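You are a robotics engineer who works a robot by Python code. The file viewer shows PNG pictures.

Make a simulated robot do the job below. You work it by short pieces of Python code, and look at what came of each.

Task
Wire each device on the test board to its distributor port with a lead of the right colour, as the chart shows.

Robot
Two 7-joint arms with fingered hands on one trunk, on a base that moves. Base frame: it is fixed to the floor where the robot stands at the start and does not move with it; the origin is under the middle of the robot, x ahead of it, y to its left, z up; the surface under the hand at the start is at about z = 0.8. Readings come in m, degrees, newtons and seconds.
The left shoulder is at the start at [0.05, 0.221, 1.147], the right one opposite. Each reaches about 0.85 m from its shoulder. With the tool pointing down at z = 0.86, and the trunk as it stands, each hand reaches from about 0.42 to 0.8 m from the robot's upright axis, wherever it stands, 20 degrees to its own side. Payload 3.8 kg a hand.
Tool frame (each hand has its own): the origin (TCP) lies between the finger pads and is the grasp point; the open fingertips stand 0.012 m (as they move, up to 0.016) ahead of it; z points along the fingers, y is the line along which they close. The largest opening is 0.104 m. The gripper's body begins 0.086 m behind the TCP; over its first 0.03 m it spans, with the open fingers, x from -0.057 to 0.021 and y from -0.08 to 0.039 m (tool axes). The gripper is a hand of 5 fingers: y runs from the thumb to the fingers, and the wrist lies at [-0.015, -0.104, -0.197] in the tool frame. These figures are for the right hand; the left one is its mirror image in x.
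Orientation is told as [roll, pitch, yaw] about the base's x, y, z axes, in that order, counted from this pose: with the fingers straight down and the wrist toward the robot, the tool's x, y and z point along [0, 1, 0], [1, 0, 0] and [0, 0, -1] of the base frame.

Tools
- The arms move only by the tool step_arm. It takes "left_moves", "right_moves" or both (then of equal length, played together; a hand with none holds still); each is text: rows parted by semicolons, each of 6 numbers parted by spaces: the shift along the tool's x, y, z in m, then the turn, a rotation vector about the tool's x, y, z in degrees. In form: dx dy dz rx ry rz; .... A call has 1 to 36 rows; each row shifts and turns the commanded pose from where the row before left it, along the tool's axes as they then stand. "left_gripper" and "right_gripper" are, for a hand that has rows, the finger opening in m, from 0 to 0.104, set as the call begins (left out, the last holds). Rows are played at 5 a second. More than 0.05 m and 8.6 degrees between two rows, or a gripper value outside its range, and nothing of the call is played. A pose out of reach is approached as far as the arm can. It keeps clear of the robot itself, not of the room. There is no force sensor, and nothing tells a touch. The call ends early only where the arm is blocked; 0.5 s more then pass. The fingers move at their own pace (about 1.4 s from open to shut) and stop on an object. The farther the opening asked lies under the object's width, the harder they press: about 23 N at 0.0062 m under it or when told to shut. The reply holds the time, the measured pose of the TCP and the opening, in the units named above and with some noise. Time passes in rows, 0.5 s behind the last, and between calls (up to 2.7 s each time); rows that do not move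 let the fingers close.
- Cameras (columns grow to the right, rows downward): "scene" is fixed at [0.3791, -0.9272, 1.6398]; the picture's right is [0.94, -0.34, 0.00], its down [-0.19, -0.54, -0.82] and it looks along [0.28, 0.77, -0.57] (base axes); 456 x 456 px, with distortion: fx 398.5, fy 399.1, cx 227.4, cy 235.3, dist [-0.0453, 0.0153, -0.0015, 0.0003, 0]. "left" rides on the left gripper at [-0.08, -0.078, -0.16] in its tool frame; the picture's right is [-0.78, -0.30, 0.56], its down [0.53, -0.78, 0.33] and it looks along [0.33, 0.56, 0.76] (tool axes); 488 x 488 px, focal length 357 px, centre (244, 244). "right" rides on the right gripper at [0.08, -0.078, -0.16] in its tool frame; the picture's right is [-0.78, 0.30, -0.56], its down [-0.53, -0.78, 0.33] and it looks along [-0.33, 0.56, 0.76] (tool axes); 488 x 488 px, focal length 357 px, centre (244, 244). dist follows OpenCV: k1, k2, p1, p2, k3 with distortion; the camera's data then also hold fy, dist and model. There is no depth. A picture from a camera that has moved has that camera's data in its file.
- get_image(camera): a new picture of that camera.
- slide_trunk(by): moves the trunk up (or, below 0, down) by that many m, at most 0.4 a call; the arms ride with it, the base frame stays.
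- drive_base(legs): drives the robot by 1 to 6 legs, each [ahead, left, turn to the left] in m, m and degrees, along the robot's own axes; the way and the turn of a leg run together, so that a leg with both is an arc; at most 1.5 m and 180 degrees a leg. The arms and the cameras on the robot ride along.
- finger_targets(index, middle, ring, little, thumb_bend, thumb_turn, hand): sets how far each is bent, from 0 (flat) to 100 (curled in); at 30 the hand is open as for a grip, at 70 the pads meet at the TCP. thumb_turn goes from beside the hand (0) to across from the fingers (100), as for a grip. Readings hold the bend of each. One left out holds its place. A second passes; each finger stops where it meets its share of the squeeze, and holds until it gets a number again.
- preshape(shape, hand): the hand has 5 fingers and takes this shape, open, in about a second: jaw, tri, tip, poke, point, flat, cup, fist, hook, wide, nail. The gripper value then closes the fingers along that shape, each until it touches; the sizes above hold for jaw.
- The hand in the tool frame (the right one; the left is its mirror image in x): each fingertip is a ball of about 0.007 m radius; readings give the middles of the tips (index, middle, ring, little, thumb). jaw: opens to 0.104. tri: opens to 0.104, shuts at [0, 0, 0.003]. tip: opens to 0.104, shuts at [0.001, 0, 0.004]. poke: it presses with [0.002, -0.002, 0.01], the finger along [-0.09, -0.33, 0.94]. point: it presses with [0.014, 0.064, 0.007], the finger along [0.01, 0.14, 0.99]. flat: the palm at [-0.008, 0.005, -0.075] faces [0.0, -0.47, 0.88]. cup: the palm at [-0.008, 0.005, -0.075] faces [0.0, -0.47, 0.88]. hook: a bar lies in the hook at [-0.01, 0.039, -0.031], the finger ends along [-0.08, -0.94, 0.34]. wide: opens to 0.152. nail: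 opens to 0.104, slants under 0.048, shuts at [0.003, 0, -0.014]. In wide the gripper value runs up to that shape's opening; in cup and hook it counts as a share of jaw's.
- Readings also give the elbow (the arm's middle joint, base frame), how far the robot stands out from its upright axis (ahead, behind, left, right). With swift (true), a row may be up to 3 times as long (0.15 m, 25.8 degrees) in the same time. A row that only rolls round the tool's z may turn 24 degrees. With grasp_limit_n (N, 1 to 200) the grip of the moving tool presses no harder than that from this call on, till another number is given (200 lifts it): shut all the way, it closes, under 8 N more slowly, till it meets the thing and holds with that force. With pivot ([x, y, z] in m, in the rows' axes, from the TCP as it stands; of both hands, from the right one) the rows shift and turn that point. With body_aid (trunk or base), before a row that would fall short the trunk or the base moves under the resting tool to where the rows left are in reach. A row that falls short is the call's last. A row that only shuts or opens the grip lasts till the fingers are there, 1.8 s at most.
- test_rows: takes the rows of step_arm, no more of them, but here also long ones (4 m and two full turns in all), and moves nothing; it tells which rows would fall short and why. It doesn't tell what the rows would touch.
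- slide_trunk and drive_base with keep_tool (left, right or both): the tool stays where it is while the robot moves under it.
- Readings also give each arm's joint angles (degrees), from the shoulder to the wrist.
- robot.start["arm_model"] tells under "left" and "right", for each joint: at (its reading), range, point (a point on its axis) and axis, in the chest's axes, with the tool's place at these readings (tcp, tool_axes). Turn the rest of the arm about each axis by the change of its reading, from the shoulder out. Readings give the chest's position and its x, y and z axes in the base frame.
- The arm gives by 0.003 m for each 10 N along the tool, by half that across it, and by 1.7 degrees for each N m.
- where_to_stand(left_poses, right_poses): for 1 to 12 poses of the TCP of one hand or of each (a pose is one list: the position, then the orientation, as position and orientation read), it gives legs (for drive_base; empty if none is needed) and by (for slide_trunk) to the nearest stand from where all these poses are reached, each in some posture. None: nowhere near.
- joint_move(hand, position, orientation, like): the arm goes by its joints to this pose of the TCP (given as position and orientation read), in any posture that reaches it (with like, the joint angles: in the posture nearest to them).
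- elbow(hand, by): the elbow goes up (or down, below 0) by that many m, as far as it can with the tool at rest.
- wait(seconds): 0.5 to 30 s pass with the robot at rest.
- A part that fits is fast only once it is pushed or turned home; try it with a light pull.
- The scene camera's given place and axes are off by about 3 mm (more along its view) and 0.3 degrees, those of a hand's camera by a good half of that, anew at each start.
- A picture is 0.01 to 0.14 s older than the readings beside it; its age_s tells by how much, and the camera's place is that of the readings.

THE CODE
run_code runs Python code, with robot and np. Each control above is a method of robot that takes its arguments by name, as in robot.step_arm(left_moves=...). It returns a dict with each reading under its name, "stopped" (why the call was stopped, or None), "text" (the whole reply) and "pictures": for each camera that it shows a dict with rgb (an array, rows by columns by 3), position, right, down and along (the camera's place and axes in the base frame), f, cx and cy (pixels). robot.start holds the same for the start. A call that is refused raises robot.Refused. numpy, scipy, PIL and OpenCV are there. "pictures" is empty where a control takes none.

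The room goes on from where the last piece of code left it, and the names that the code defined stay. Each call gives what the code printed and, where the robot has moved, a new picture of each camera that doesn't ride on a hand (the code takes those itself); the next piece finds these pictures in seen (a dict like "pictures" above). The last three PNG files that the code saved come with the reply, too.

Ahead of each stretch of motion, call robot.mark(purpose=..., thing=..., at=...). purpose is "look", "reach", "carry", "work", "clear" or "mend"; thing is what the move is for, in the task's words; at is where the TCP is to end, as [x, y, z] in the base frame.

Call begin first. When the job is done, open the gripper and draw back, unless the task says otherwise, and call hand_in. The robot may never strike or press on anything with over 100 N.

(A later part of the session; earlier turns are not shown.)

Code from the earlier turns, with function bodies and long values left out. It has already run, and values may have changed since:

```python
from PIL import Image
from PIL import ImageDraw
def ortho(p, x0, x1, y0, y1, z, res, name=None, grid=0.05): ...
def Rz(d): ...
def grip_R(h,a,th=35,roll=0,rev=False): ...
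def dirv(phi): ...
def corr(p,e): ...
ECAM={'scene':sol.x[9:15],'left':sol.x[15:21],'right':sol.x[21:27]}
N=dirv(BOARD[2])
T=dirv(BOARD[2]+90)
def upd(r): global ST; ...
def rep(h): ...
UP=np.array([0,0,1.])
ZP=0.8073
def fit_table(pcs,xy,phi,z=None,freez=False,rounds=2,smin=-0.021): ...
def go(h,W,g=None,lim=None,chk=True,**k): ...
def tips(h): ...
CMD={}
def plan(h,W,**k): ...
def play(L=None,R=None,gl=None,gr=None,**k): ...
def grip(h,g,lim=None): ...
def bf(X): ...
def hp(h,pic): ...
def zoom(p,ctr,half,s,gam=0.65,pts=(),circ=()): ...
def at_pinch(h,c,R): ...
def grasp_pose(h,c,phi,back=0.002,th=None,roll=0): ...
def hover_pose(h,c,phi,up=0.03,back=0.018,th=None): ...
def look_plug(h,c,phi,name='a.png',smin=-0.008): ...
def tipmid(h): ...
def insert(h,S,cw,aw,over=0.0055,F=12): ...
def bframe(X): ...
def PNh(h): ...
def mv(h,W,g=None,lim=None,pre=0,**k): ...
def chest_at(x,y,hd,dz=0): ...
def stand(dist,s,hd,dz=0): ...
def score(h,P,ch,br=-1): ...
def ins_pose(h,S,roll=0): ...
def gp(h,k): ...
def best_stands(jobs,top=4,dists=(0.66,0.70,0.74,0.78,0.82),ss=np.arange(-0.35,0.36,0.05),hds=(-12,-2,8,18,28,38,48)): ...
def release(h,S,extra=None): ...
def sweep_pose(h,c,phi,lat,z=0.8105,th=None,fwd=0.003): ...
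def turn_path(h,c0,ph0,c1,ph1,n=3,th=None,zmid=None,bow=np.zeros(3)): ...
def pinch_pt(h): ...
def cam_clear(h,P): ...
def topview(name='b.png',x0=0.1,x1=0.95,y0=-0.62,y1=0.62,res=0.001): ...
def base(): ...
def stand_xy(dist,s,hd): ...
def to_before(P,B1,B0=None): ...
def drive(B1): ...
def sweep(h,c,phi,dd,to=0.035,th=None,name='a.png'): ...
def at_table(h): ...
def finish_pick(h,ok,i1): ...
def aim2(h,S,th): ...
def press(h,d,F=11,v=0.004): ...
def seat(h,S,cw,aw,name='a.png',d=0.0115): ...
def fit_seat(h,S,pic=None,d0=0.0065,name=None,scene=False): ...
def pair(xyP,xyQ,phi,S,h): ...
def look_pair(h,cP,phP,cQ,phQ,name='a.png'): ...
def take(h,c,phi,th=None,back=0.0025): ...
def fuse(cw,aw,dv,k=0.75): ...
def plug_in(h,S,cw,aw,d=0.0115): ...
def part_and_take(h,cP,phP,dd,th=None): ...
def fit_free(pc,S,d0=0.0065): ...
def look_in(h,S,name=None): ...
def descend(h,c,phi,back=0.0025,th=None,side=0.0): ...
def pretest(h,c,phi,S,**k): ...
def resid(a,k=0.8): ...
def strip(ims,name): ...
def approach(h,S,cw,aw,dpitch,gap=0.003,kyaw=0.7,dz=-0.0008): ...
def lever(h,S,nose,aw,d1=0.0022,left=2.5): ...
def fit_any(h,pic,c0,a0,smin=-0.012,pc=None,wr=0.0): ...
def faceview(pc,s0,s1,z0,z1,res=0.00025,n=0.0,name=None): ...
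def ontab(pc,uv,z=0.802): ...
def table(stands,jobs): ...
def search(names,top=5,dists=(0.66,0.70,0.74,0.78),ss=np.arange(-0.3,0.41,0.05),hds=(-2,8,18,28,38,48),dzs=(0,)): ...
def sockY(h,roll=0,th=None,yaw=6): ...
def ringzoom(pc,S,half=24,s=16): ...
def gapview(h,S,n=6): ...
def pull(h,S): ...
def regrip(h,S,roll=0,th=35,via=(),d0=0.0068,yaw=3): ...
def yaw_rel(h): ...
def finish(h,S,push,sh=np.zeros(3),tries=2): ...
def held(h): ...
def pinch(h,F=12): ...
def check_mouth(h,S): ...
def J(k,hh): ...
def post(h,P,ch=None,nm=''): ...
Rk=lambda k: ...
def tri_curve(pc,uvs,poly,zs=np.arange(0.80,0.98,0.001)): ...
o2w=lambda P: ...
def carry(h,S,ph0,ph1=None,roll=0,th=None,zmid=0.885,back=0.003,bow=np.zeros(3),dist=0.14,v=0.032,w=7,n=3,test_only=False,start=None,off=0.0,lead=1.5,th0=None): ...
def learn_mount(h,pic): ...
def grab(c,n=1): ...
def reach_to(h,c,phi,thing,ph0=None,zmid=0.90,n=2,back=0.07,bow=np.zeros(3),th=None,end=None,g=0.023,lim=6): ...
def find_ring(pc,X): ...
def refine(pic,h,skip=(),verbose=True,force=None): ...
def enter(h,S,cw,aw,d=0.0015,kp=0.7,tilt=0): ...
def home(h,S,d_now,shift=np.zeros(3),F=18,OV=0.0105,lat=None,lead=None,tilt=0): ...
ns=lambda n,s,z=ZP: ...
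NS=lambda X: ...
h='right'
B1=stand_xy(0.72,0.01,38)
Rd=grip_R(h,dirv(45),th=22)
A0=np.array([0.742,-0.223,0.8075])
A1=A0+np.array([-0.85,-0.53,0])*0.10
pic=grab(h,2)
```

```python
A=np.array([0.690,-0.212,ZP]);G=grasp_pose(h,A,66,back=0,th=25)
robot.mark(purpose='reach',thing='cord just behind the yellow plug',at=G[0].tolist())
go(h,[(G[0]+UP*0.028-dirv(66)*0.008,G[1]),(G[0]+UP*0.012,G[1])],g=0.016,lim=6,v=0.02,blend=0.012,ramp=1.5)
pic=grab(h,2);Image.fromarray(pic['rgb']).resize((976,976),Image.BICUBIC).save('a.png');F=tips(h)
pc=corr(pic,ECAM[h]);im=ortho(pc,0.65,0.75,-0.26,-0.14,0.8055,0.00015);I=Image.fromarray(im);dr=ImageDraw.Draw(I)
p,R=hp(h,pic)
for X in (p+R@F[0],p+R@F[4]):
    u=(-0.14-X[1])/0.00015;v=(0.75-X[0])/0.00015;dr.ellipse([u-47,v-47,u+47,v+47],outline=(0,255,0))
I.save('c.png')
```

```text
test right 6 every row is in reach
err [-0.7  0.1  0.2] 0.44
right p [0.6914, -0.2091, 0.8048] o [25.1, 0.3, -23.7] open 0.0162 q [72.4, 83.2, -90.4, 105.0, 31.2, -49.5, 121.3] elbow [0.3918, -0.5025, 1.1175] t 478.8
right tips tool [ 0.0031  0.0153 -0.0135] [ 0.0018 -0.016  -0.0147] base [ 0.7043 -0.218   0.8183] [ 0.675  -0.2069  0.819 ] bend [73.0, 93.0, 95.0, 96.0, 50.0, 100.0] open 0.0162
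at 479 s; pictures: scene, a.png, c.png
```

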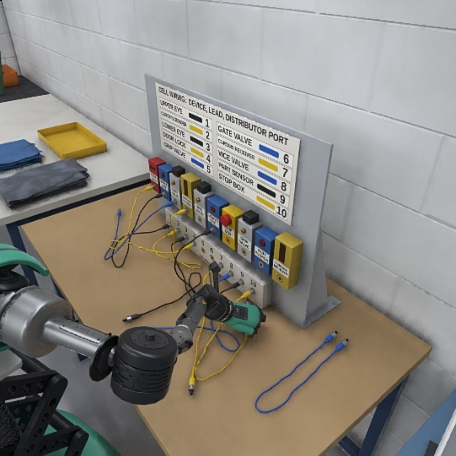

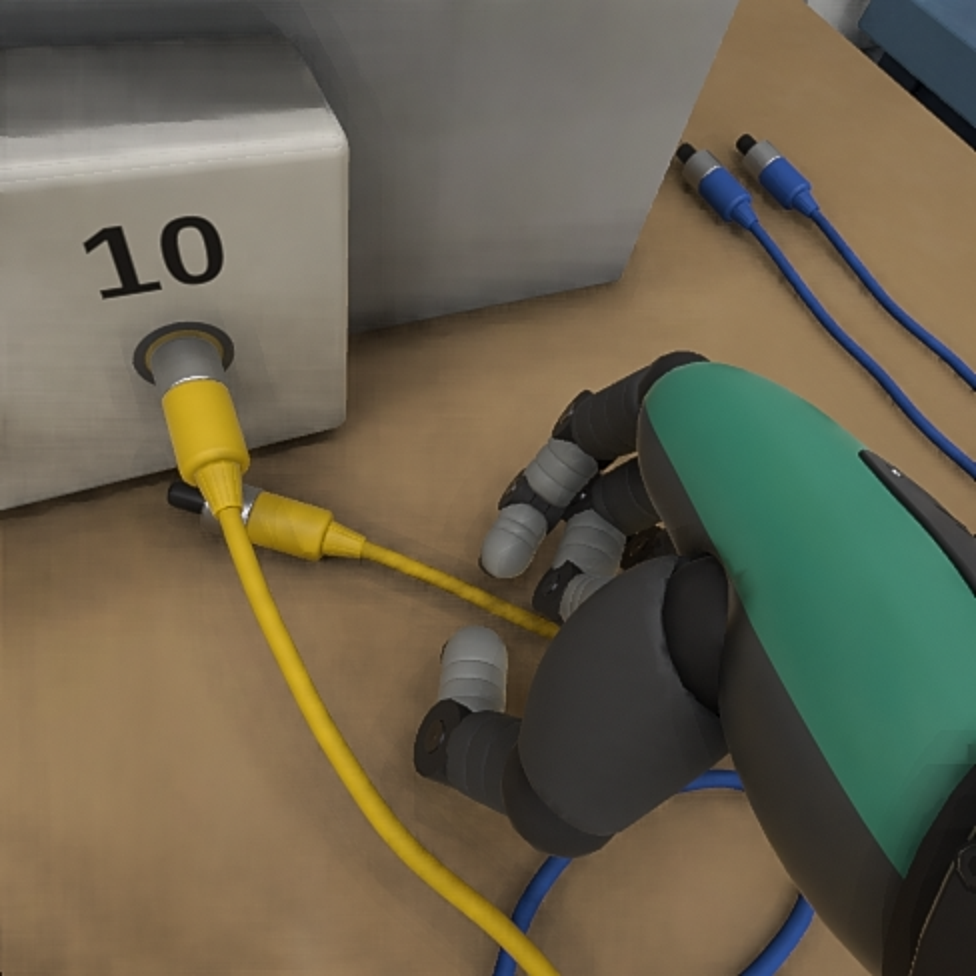

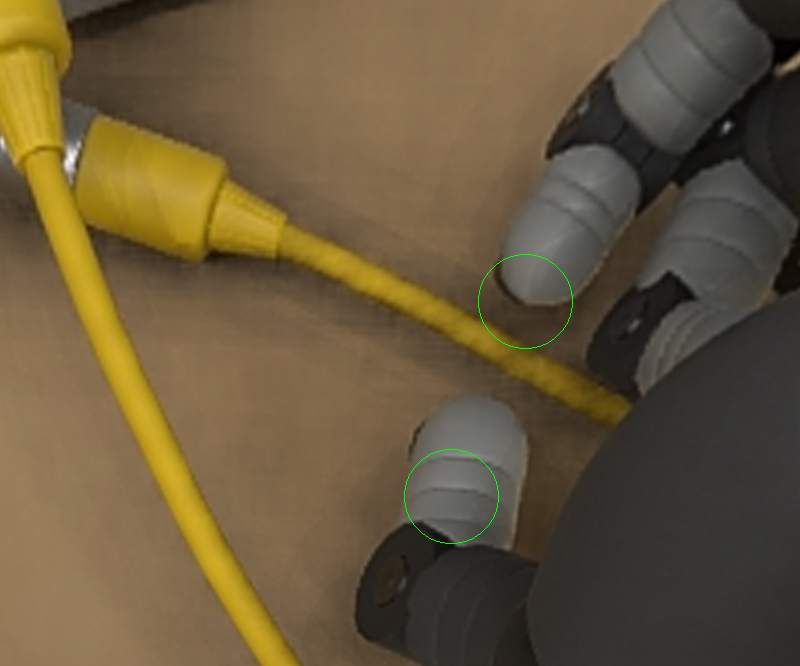

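```python
A2=A+dirv(66-90)*0.0055+dirv(66)*0.008;G=grasp_pose(h,A2,64,back=0,th=25)
mv(h,[(G[0]+UP*0.008,G[1]),G],v=0.01,blend=0.005,ramp=1)
grip(h,0.0,10);tips(h)
pic=grab(h,1);i1=zoom(corr(pic,ECAM[h]),pinch_pt(h)+dirv(66)*0.015,110,4,gam=0.8)
robot.mark(purpose='work',thing='draw the yellow plug out by its cord',at=(G[0]-dirv(68)*0.08).tolist())
mv(h,[(G[0]+UP*0.003-dirv(68)*0.01,G[1]),(G[0]+UP*0.004-dirv(68)*0.08,Rz(-6)@G[1])],v=0.018,blend=0.005,ramp=1.5);tips(h)
pic=grab(h,2);i2=zoom(corr(pic,ECAM[h]),pinch_pt(h)+dirv(66)*0.015,110,4,gam=0.8);strip([i1,i2],'a.png');Image.fromarray(pic['rgb']).resize((976,976),Image.BICUBIC).save('b.png')
```

```text
right tips tool [ 0.0033  0.0067 -0.0139] [ 0.0024 -0.0098 -0.0148] base [ 0.7056 -0.2098  0.8076] [ 0.6903 -0.2036  0.808 ] bend [76.0, 93.0, 95.0, 96.0, 50.0, 100.0] open 0.0033
right tips tool [ 0.0041  0.005  -0.0132] [ 0.0027 -0.0084 -0.0153] base [ 0.6743 -0.2804  0.8103] [ 0.6618 -0.2752  0.8116] bend [76.0, 99.0, 100.0, 100.0, 50.0, 100.0] open 0.0
at 483 s; pictures: scene, a.png, b.png
```

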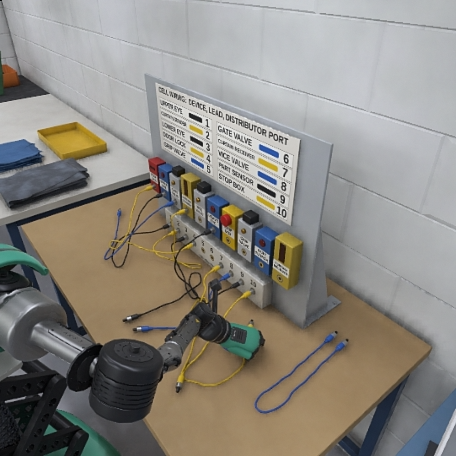

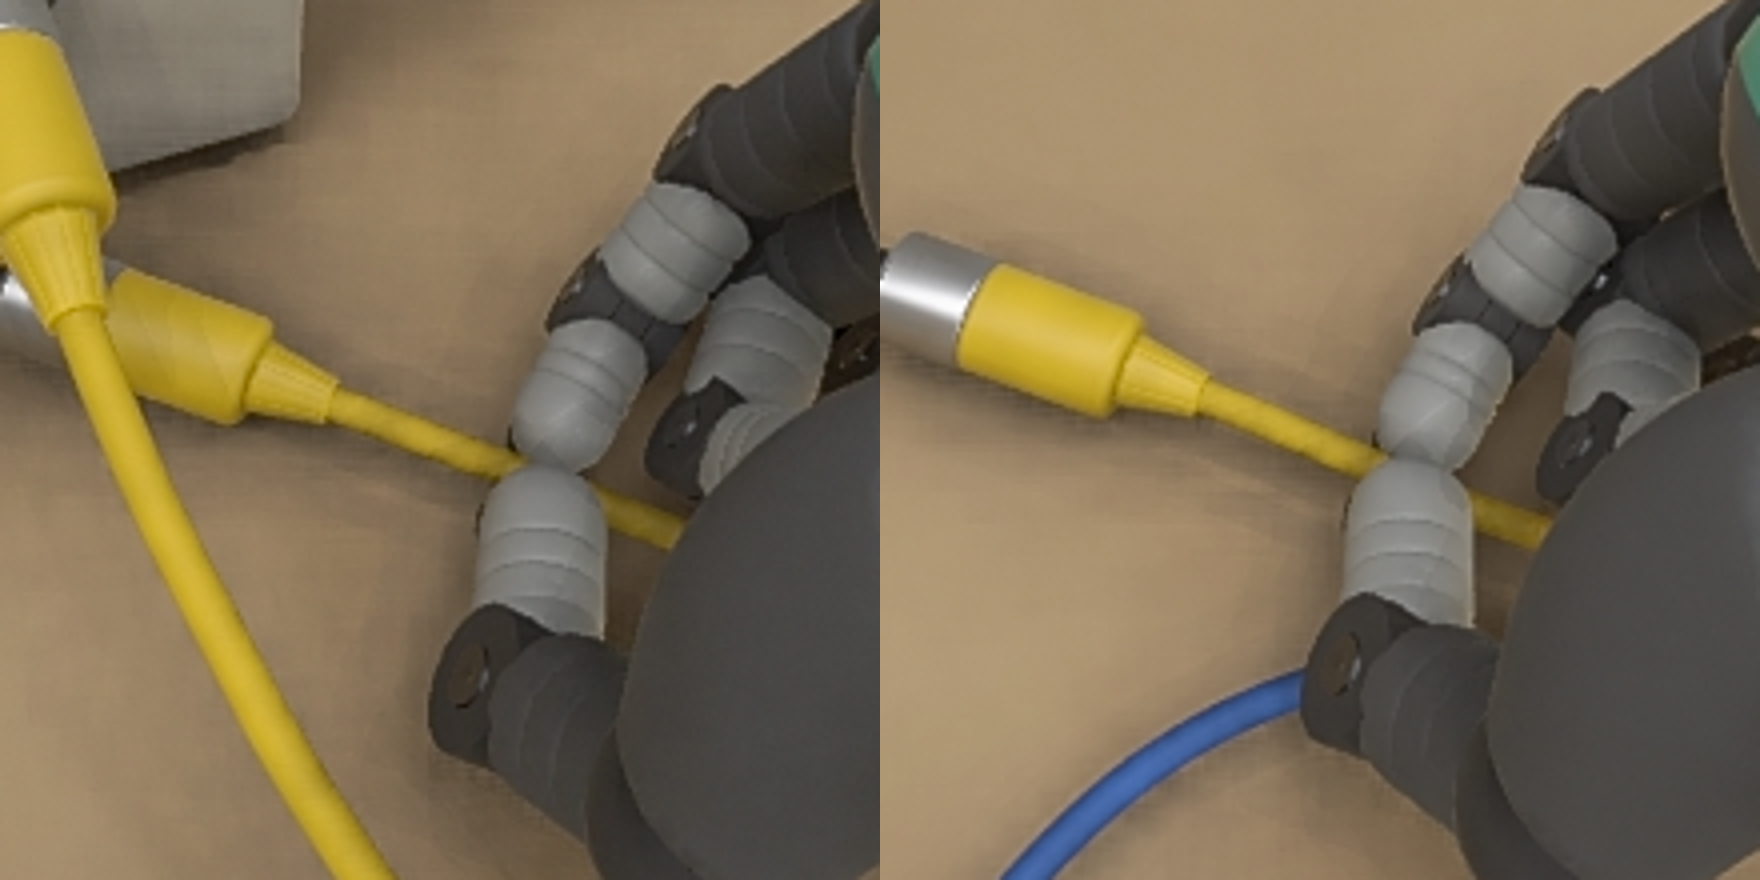

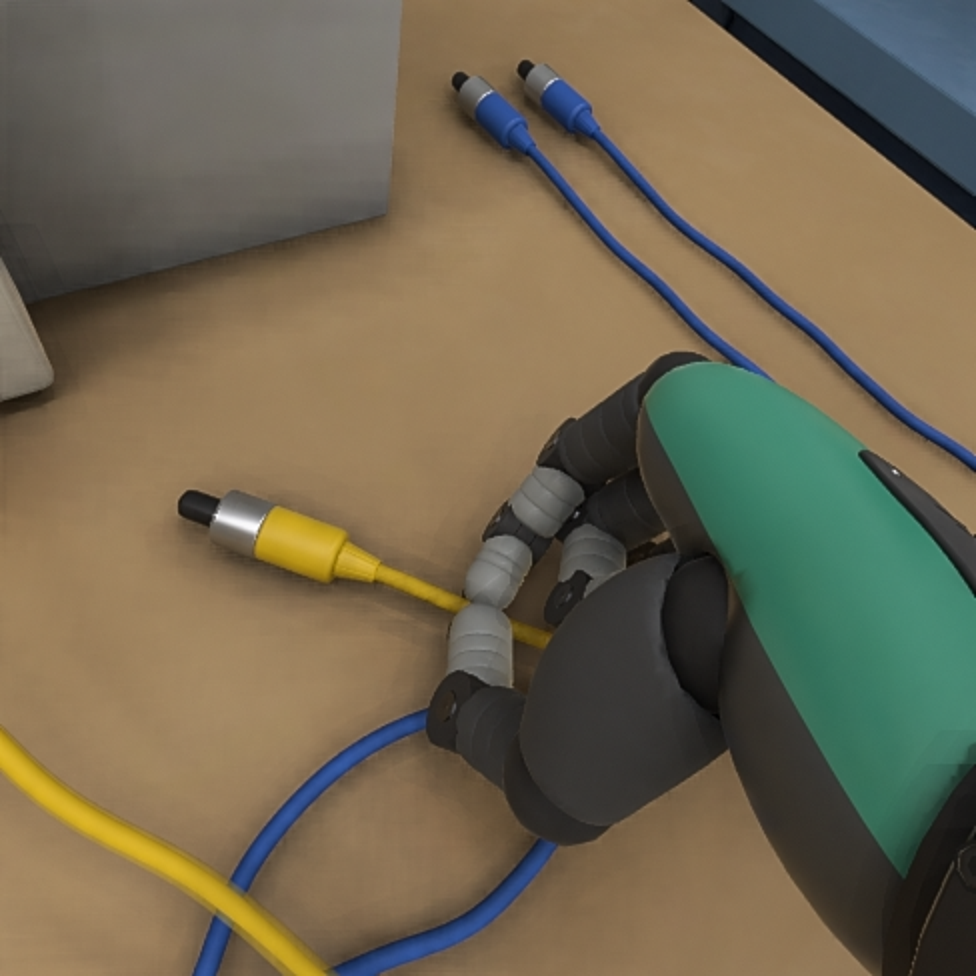

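```python
pc=corr(pic,ECAM[h]);c,phi,v=fit_table([pc],ontab(pc,np.array([300,545])/2,ZP)[:2],60);print(c,phi,v,NS(c))
robot.mark(purpose='reach',thing='free plug of the yellow lead in port 10',at=grasp_pose(h,c,phi)[0].tolist())
p,R=CMD[h];rows=[np.zeros(6)]*2+plan(h,[(p+UP*0.018,R),hover_pose(h,c,phi,up=0.026)],v=0.018,blend=0.01,ramp=1.5)
play(R=rows,gr=0.023,grasp_limit_n=6)
c,phi,pic=look_plug(h,c,phi);print(NS(c));Image.fromarray(pic['rgb']).resize((976,976),Image.BICUBIC).save('b.png')
```

```text
[ 0.6954 -0.2373  0.8073] 58.60082341116339 5.2674125028927525 [-0.075  0.302]
plug [ 0.7055 -0.2454  0.8073] 79.9 cost 19.3 moved [10.2 -8.1  0. ] 21.3 cmd-hand [-0.9 -1.  -0.2]
[-0.069  0.314]
at 486 s; pictures: scene, a.png, b.png
```

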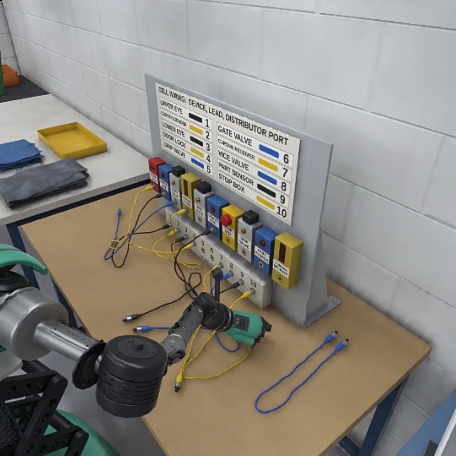

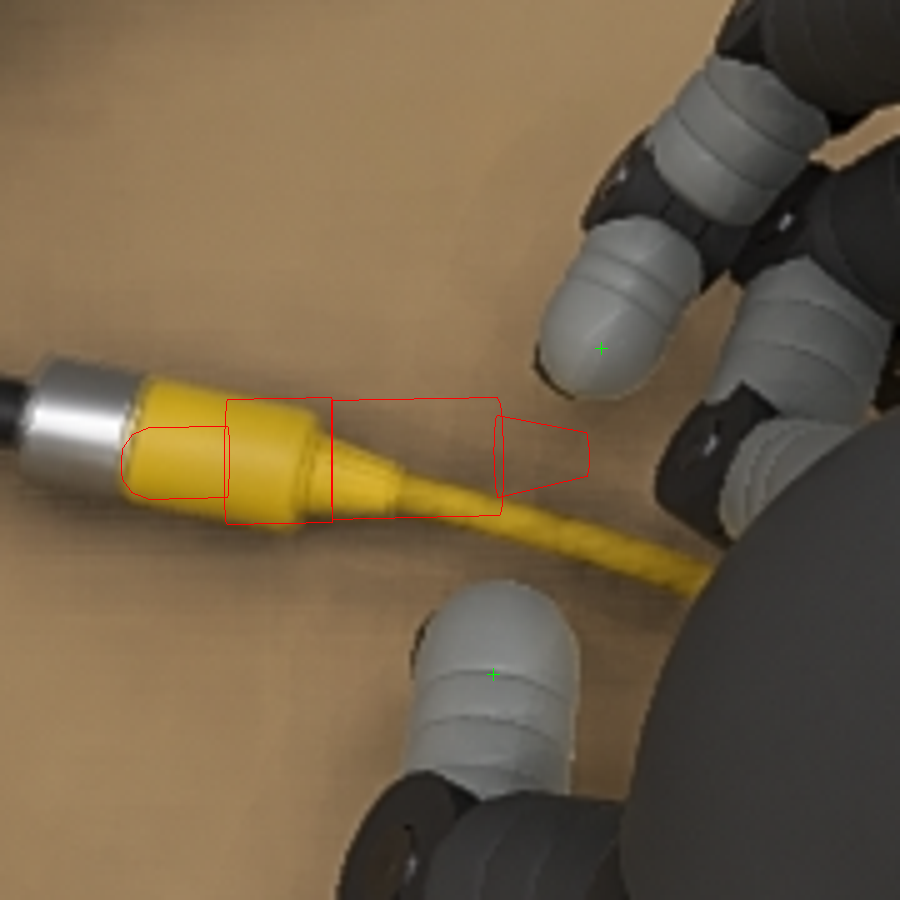

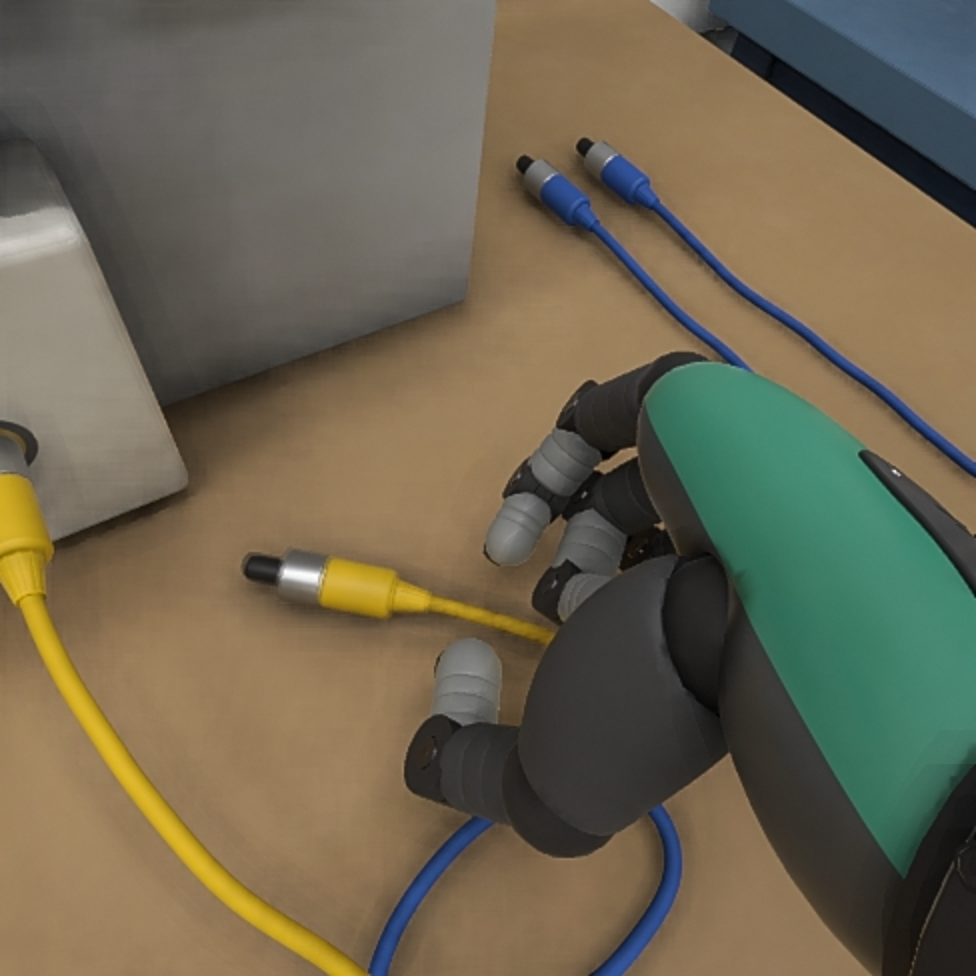

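```python
pc=corr(pic,ECAM[h]);c0=ontab(pc,np.array([357,587])/2,ZP)
c,phi,pic=look_plug(h,c0,70,smin=-0.018,name='b.png');print(NS(c),cam_clear(h,grasp_pose(h,c,phi)))
assert NS(c)[1]>0.275 and NS(c)[0]<-0.05 and abs(phi-70)<10
ok=finish_pick(h,*descend(h,c,phi,back=0.003))
```

```text
plug [ 0.7072 -0.2135  0.8073] 61.5 cost 11.1 moved [-3.6  9.   0. ] -8.5 cmd-hand [-0.8 -0.9 -0.2]
[-0.057  0.284] [-0.1002  0.2262  0.9795]
right tips tool [ 0.0029  0.0188 -0.0139] [ 0.0034 -0.0193 -0.0153] base [ 0.7231 -0.2249  0.807 ] [ 0.6896 -0.2068  0.8084] bend [72.0, 93.0, 95.0, 96.0, 50.0, 100.0] open 0.0237
pinch height 0.8077
right tips tool [ 0.0043  0.0121 -0.0142] [ 0.0029 -0.0139 -0.0146] base [ 0.7175 -0.2207  0.8077] [ 0.694  -0.2095  0.8073] bend [74.0, 93.0, 95.0, 96.0, 50.0, 100.0] open 0.0137
picked True
at 492 s; pictures: scene, b.png, a.png
```

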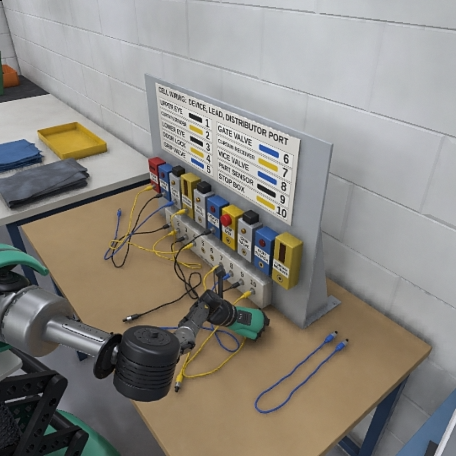

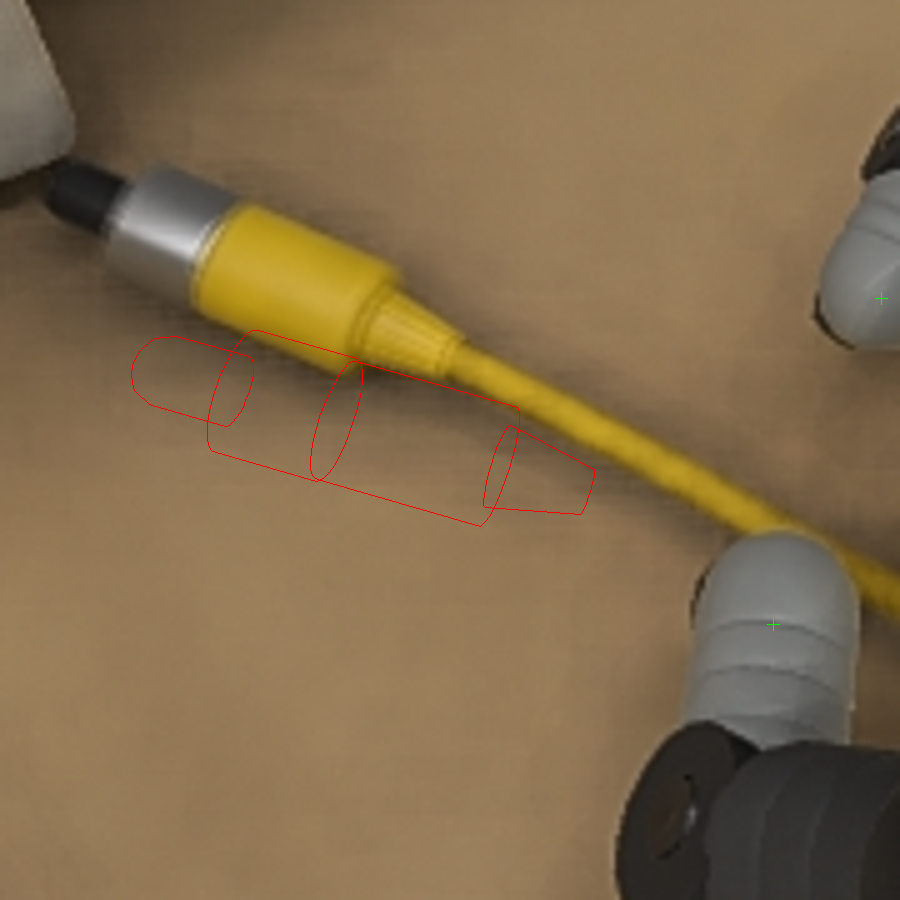

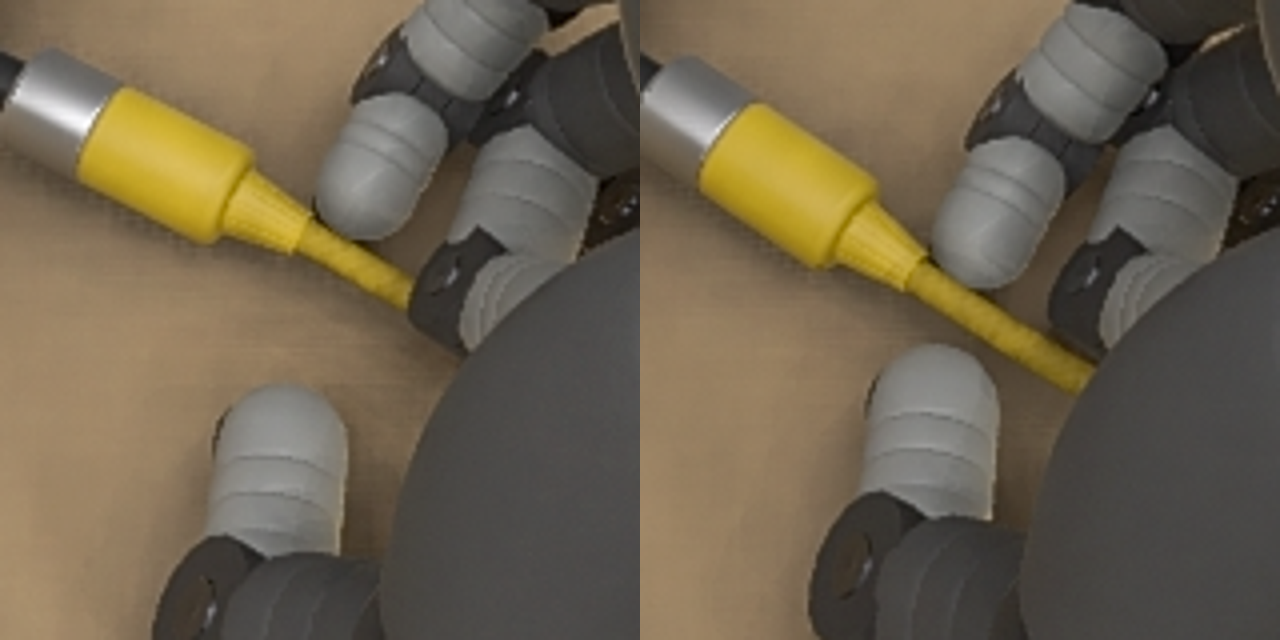

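```python
upd(robot.get_image(camera='right'));F=tips(h)
pic=grab(h,2);Image.fromarray(pic['rgb']).resize((976,976),Image.BICUBIC).save('a.png')
ortho(corr(pic,ECAM[h]),0.66,0.80,-0.28,-0.12,ZP,0.0002,'c.png',grid=0.02)
Sx=topview('b.png',x0=0.3,x1=0.98,y0=-0.55,y1=0.15,res=0.0006)
```

```text
Traceback (most recent call last):
  File "code188", line 1, in <module>
    upd(robot.get_image(camera='right'));F=tips(h)
                                           ~~~~^^^
  File "code15", line 12, in tips
    p,R=pose(h);F=np.array(ST[h+'_fingertips']);print(h,'tips tool',F[0],F[4],'base',p+R@F[0],p+R@F[4],'bend',ST[h+'_bend'],'open',ST[h+'_opening']);return F
        ~~~~^^^
  File "code10", line 7, in pose
    def pose(h): return np.array(ST[h+'_position']),ori2R(ST[h+'_orientation'])
                                 ~~^^^^^^^^^^^^^^^
KeyError: 'right_position'
at 493 s; pictures: none, as the robot has not moved
```

```python
upd(robot.wait(seconds=0.5));F=tips(h)
pic=grab(h,2);Image.fromarray(pic['rgb']).resize((976,976),Image.BICUBIC).save('a.png')
ortho(corr(pic,ECAM[h]),0.66,0.80,-0.28,-0.12,ZP,0.0002,'c.png',grid=0.02)
Sx=topview('b.png',x0=0.3,x1=0.98,y0=-0.55,y1=0.15,res=0.0006)
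```

```text
right tips tool [ 0.0054  0.0036 -0.0128] [ 0.0027 -0.0109 -0.015 ] base [ 0.71   -0.2147  0.808 ] [ 0.6956 -0.2108  0.8086] bend [76.0, 96.0, 98.0, 99.0, 50.0, 100.0] open 0.0002
at 494 s; pictures: scene, a.png, c.png, b.png
```

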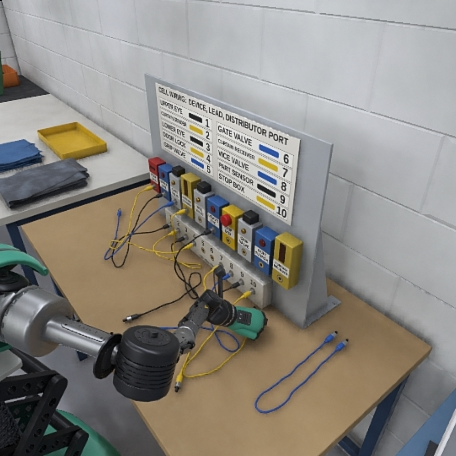

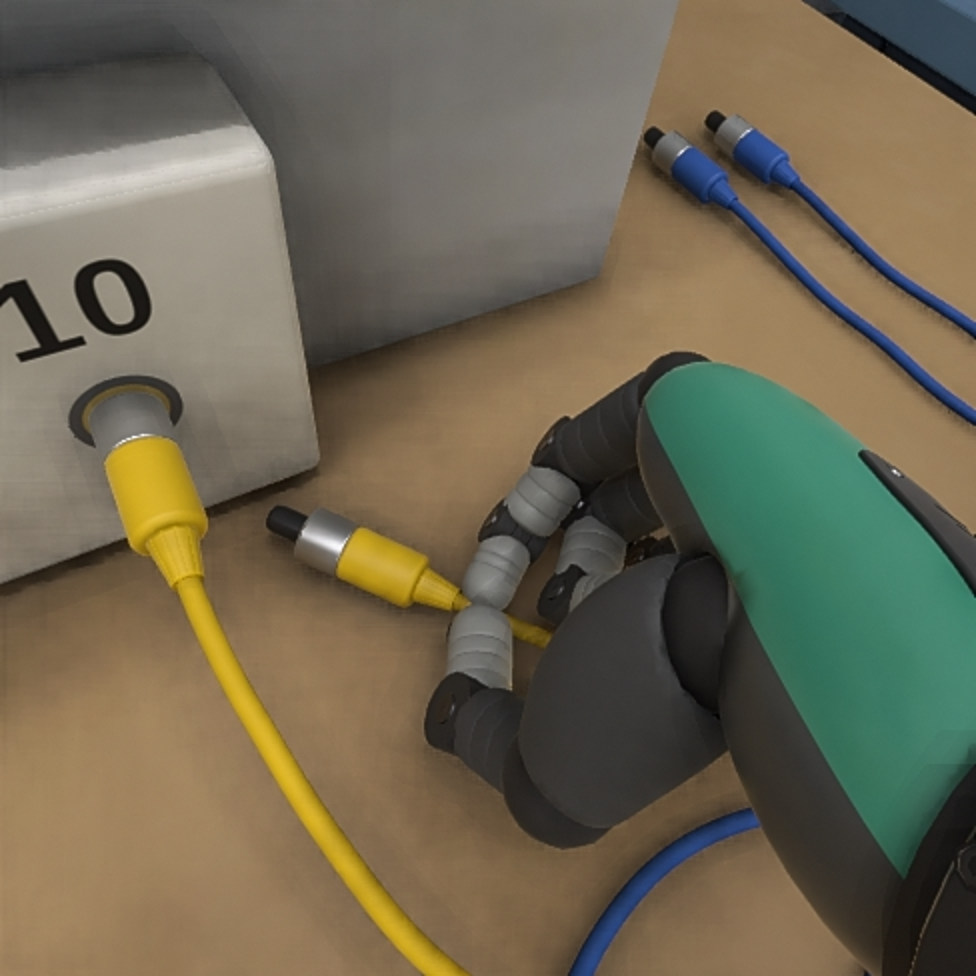

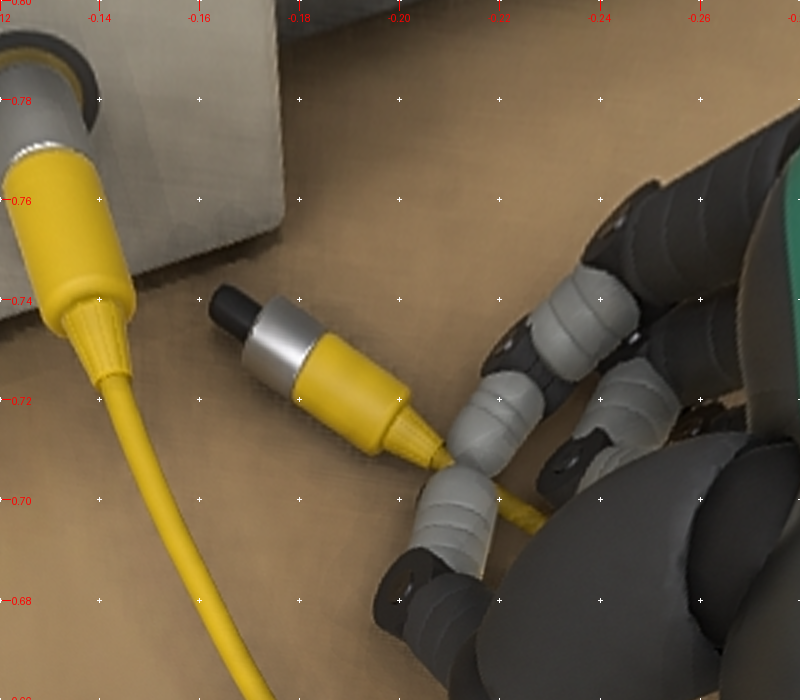

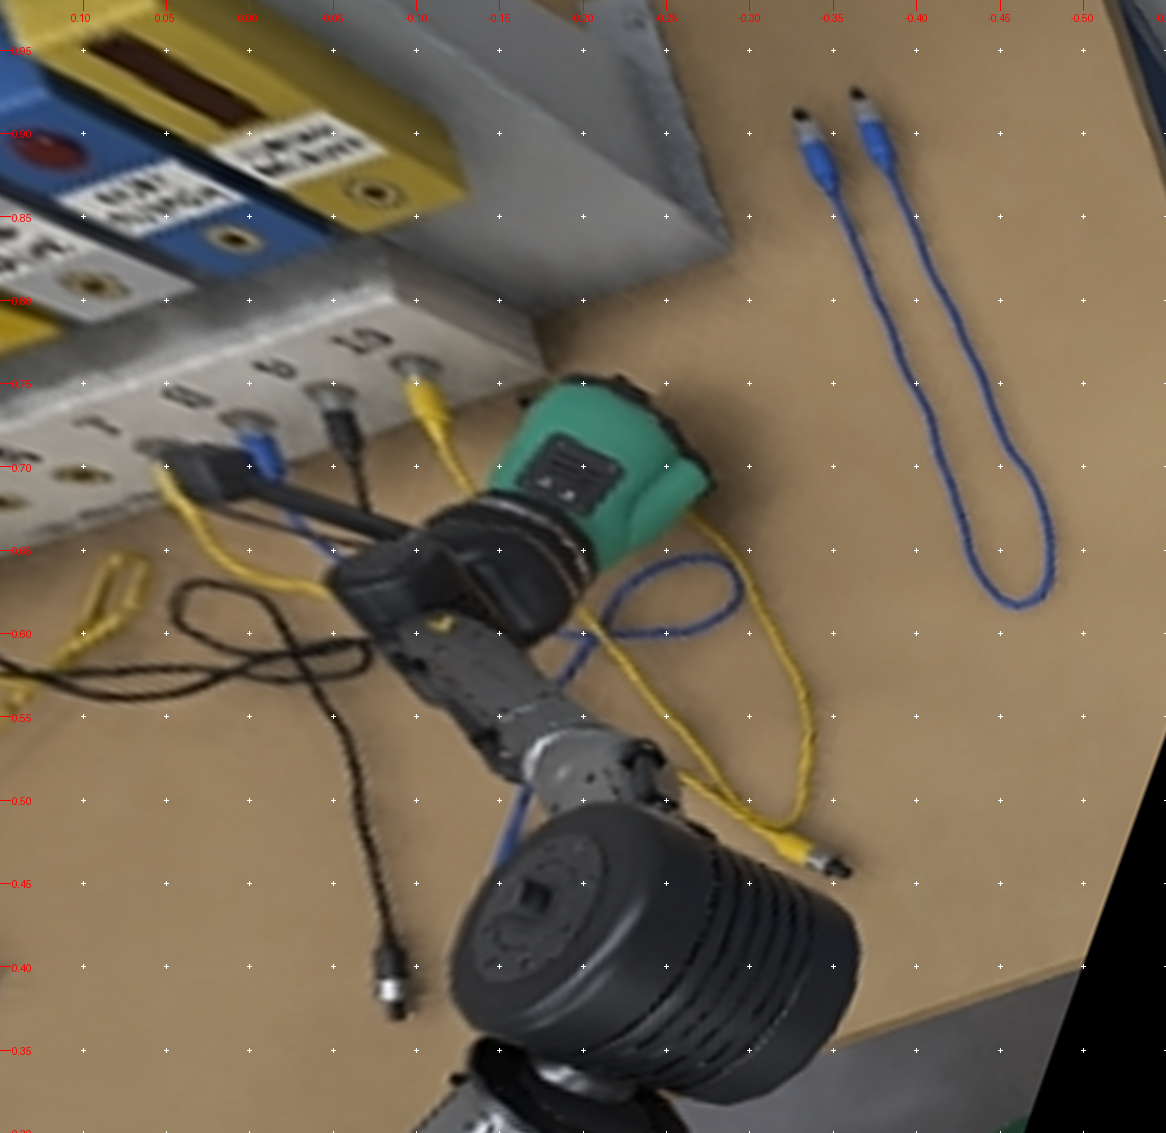

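```python
pc=corr(pic,ECAM[h]);c,phi,v=fit_table([pc],[0.722,-0.190],55,smin=-0.015);print(c,phi,v,NS(c),'nose',NS(c+dirv(phi)*0.034))
nose=c+dirv(phi)*0.032;gap=-NS(nose)[0]-0.0035;sh=N*gap-T*0.004
robot.mark(purpose='reach',thing='free plug of the yellow lead in port 10',at=grasp_pose(h,c+sh,phi)[0].tolist())
p,R=CMD[h];print(sh,NS(nose+sh))
G=grasp_pose(h,c+sh,phi,back=0.003,th=28.5);print(cam_clear(h,G),NS(G[0]))
mv(h,[(p+sh+UP*0.0015,R)],v=0.006,ramp=1)
mv(h,[(G[0]+UP*0.003,G[1]),G],g=0.023,lim=6,pre=3,v=0.009,blend=0.002,ramp=1)
ok,i1=at_table(h);c2,phi2,pic=look_plug(h,c+sh,phi,name='b.png');p,R=hp(h,pic)
print('along',((p+R@PNh(h))-c2)@dirv(phi2)*1e3,'lateral',((p+R@PNh(h))-c2)@dirv(phi2+90)*1e3);Image.fromarray(pic['rgb']).resize((976,976),Image.BICUBIC).save('a.png')
```

```text
[ 0.7206 -0.1909  0.8073] 54.43193148083043 5.016646603072194 [-0.036  0.266] nose [-0.009  0.246]
[ 0.0074 -0.0017  0.    ] [-0.004  0.251]
[-0.0637  0.2063  0.9793] [-0.028  0.27 ]
right tips tool [ 0.0022  0.0192 -0.0131] [ 0.002  -0.0202 -0.0148] base [ 0.7417 -0.2057  0.8074] [ 0.709  -0.1836  0.8088] bend [72.0, 93.0, 95.0, 96.0, 50.0, 100.0] open 0.0233
pinch height 0.8092
plug [ 0.7296 -0.1933  0.8073] 53.1 cost 4.5 moved [ 1.6 -0.7  0. ] -1.3 cmd-hand [ 0.9 -1.  -2.4]
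along -2.9449493836860854 lateral 4.284501846509898
at 498 s; pictures: scene, b.png, a.png
```

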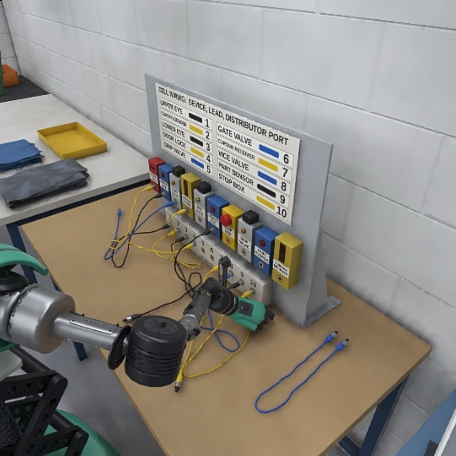

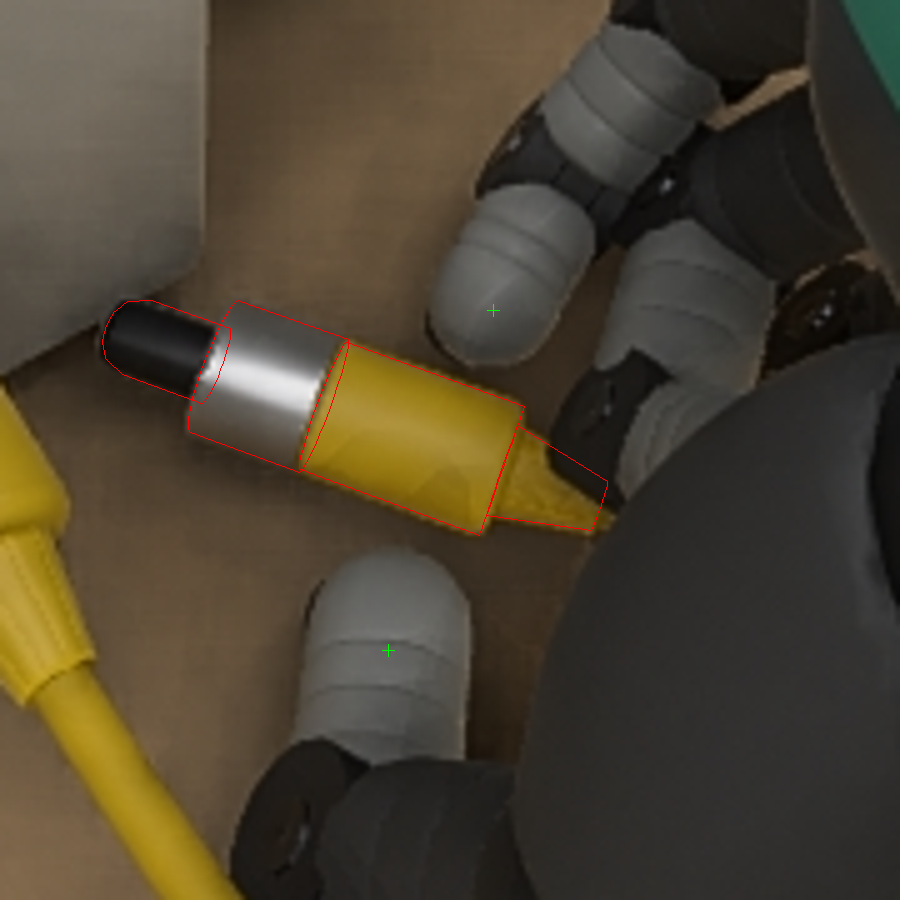

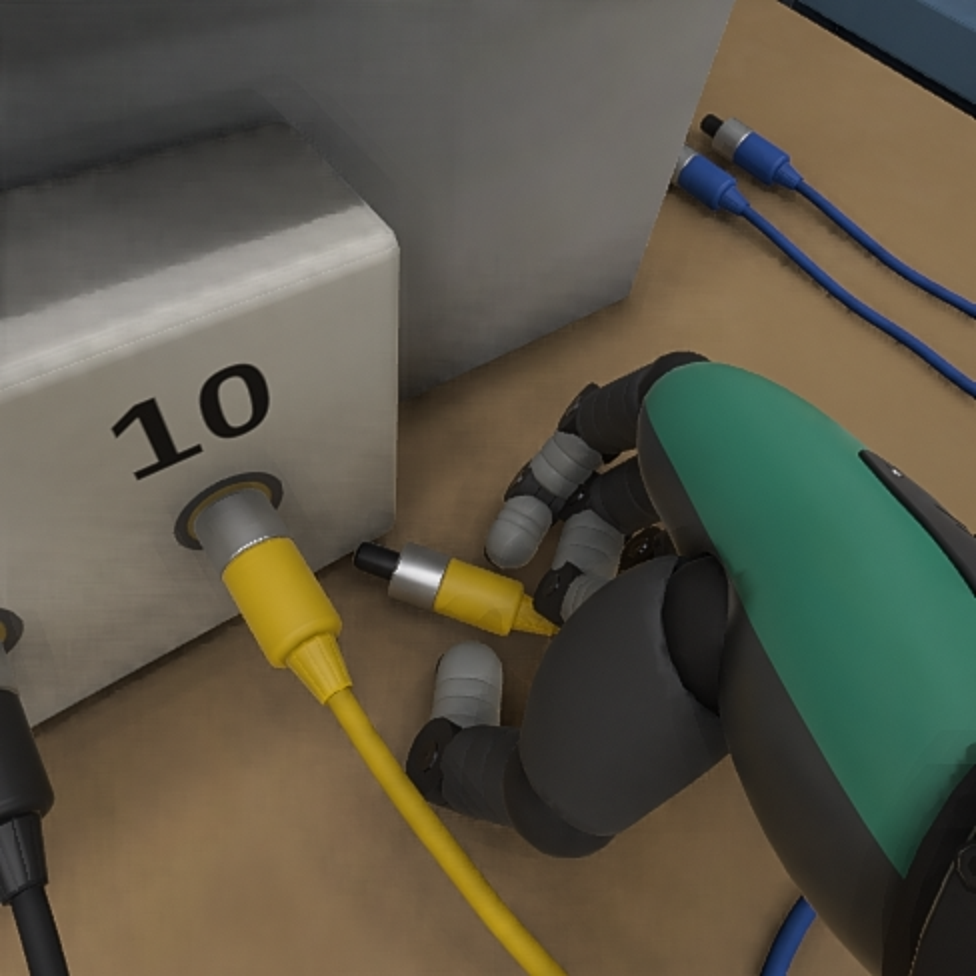

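```python
import inspect
c3,ph3,pic=look_plug(h,c2,53)
print(pinch_pt(h),CMD[h])
```

```text
plug [ 0.7296 -0.1933  0.8073] 52.8 cost 5.0 moved [-0.9  1.   0. ] -0.2 cmd-hand [ 0.9 -1.  -2.4]
[ 0.7263 -0.1951  0.807 ] (array([ 0.7294, -0.1921,  0.7928]), array([[ 0.5112,  0.8134,  0.2775],
       [ 0.7149, -0.5817,  0.3881],
       [ 0.4772, -0.    , -0.8788]]))
at 498 s; pictures: a.png
```

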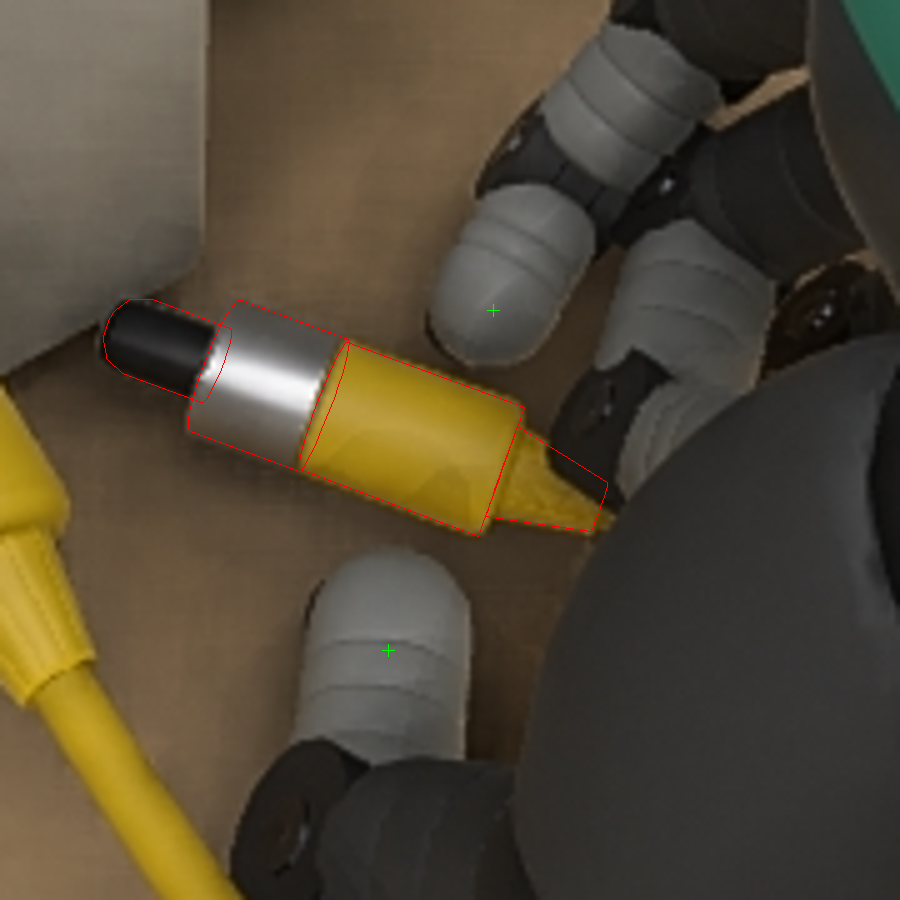

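```python
robot.mark(purpose='reach',thing='free plug of the yellow lead',at=CMD[h][0].tolist())
ok,im=pinch(h);im.save('a.png');print(ok)
c3,ph3,pic=look_plug(h,c2,53,name='b.png')
Sx=topview('c.png',0.3,0.95,-0.62,0.1,0.0008)
```

```text
right tips tool [ 0.0042  0.0118 -0.0131] [ 0.0028 -0.0159 -0.0152] base [ 0.7368 -0.2     0.808 ] [ 0.7129 -0.1858  0.8092] bend [74.0, 93.0, 95.0, 96.0, 50.0, 100.0] open 0.0126
True
plug [ 0.7289 -0.1924  0.8073] 54.5 cost 8.9 moved [-1.6  1.9  0. ] 1.5 cmd-hand [ 0.8 -0.9 -2.1]
at 498 s; pictures: scene, a.png, b.png, c.png
```

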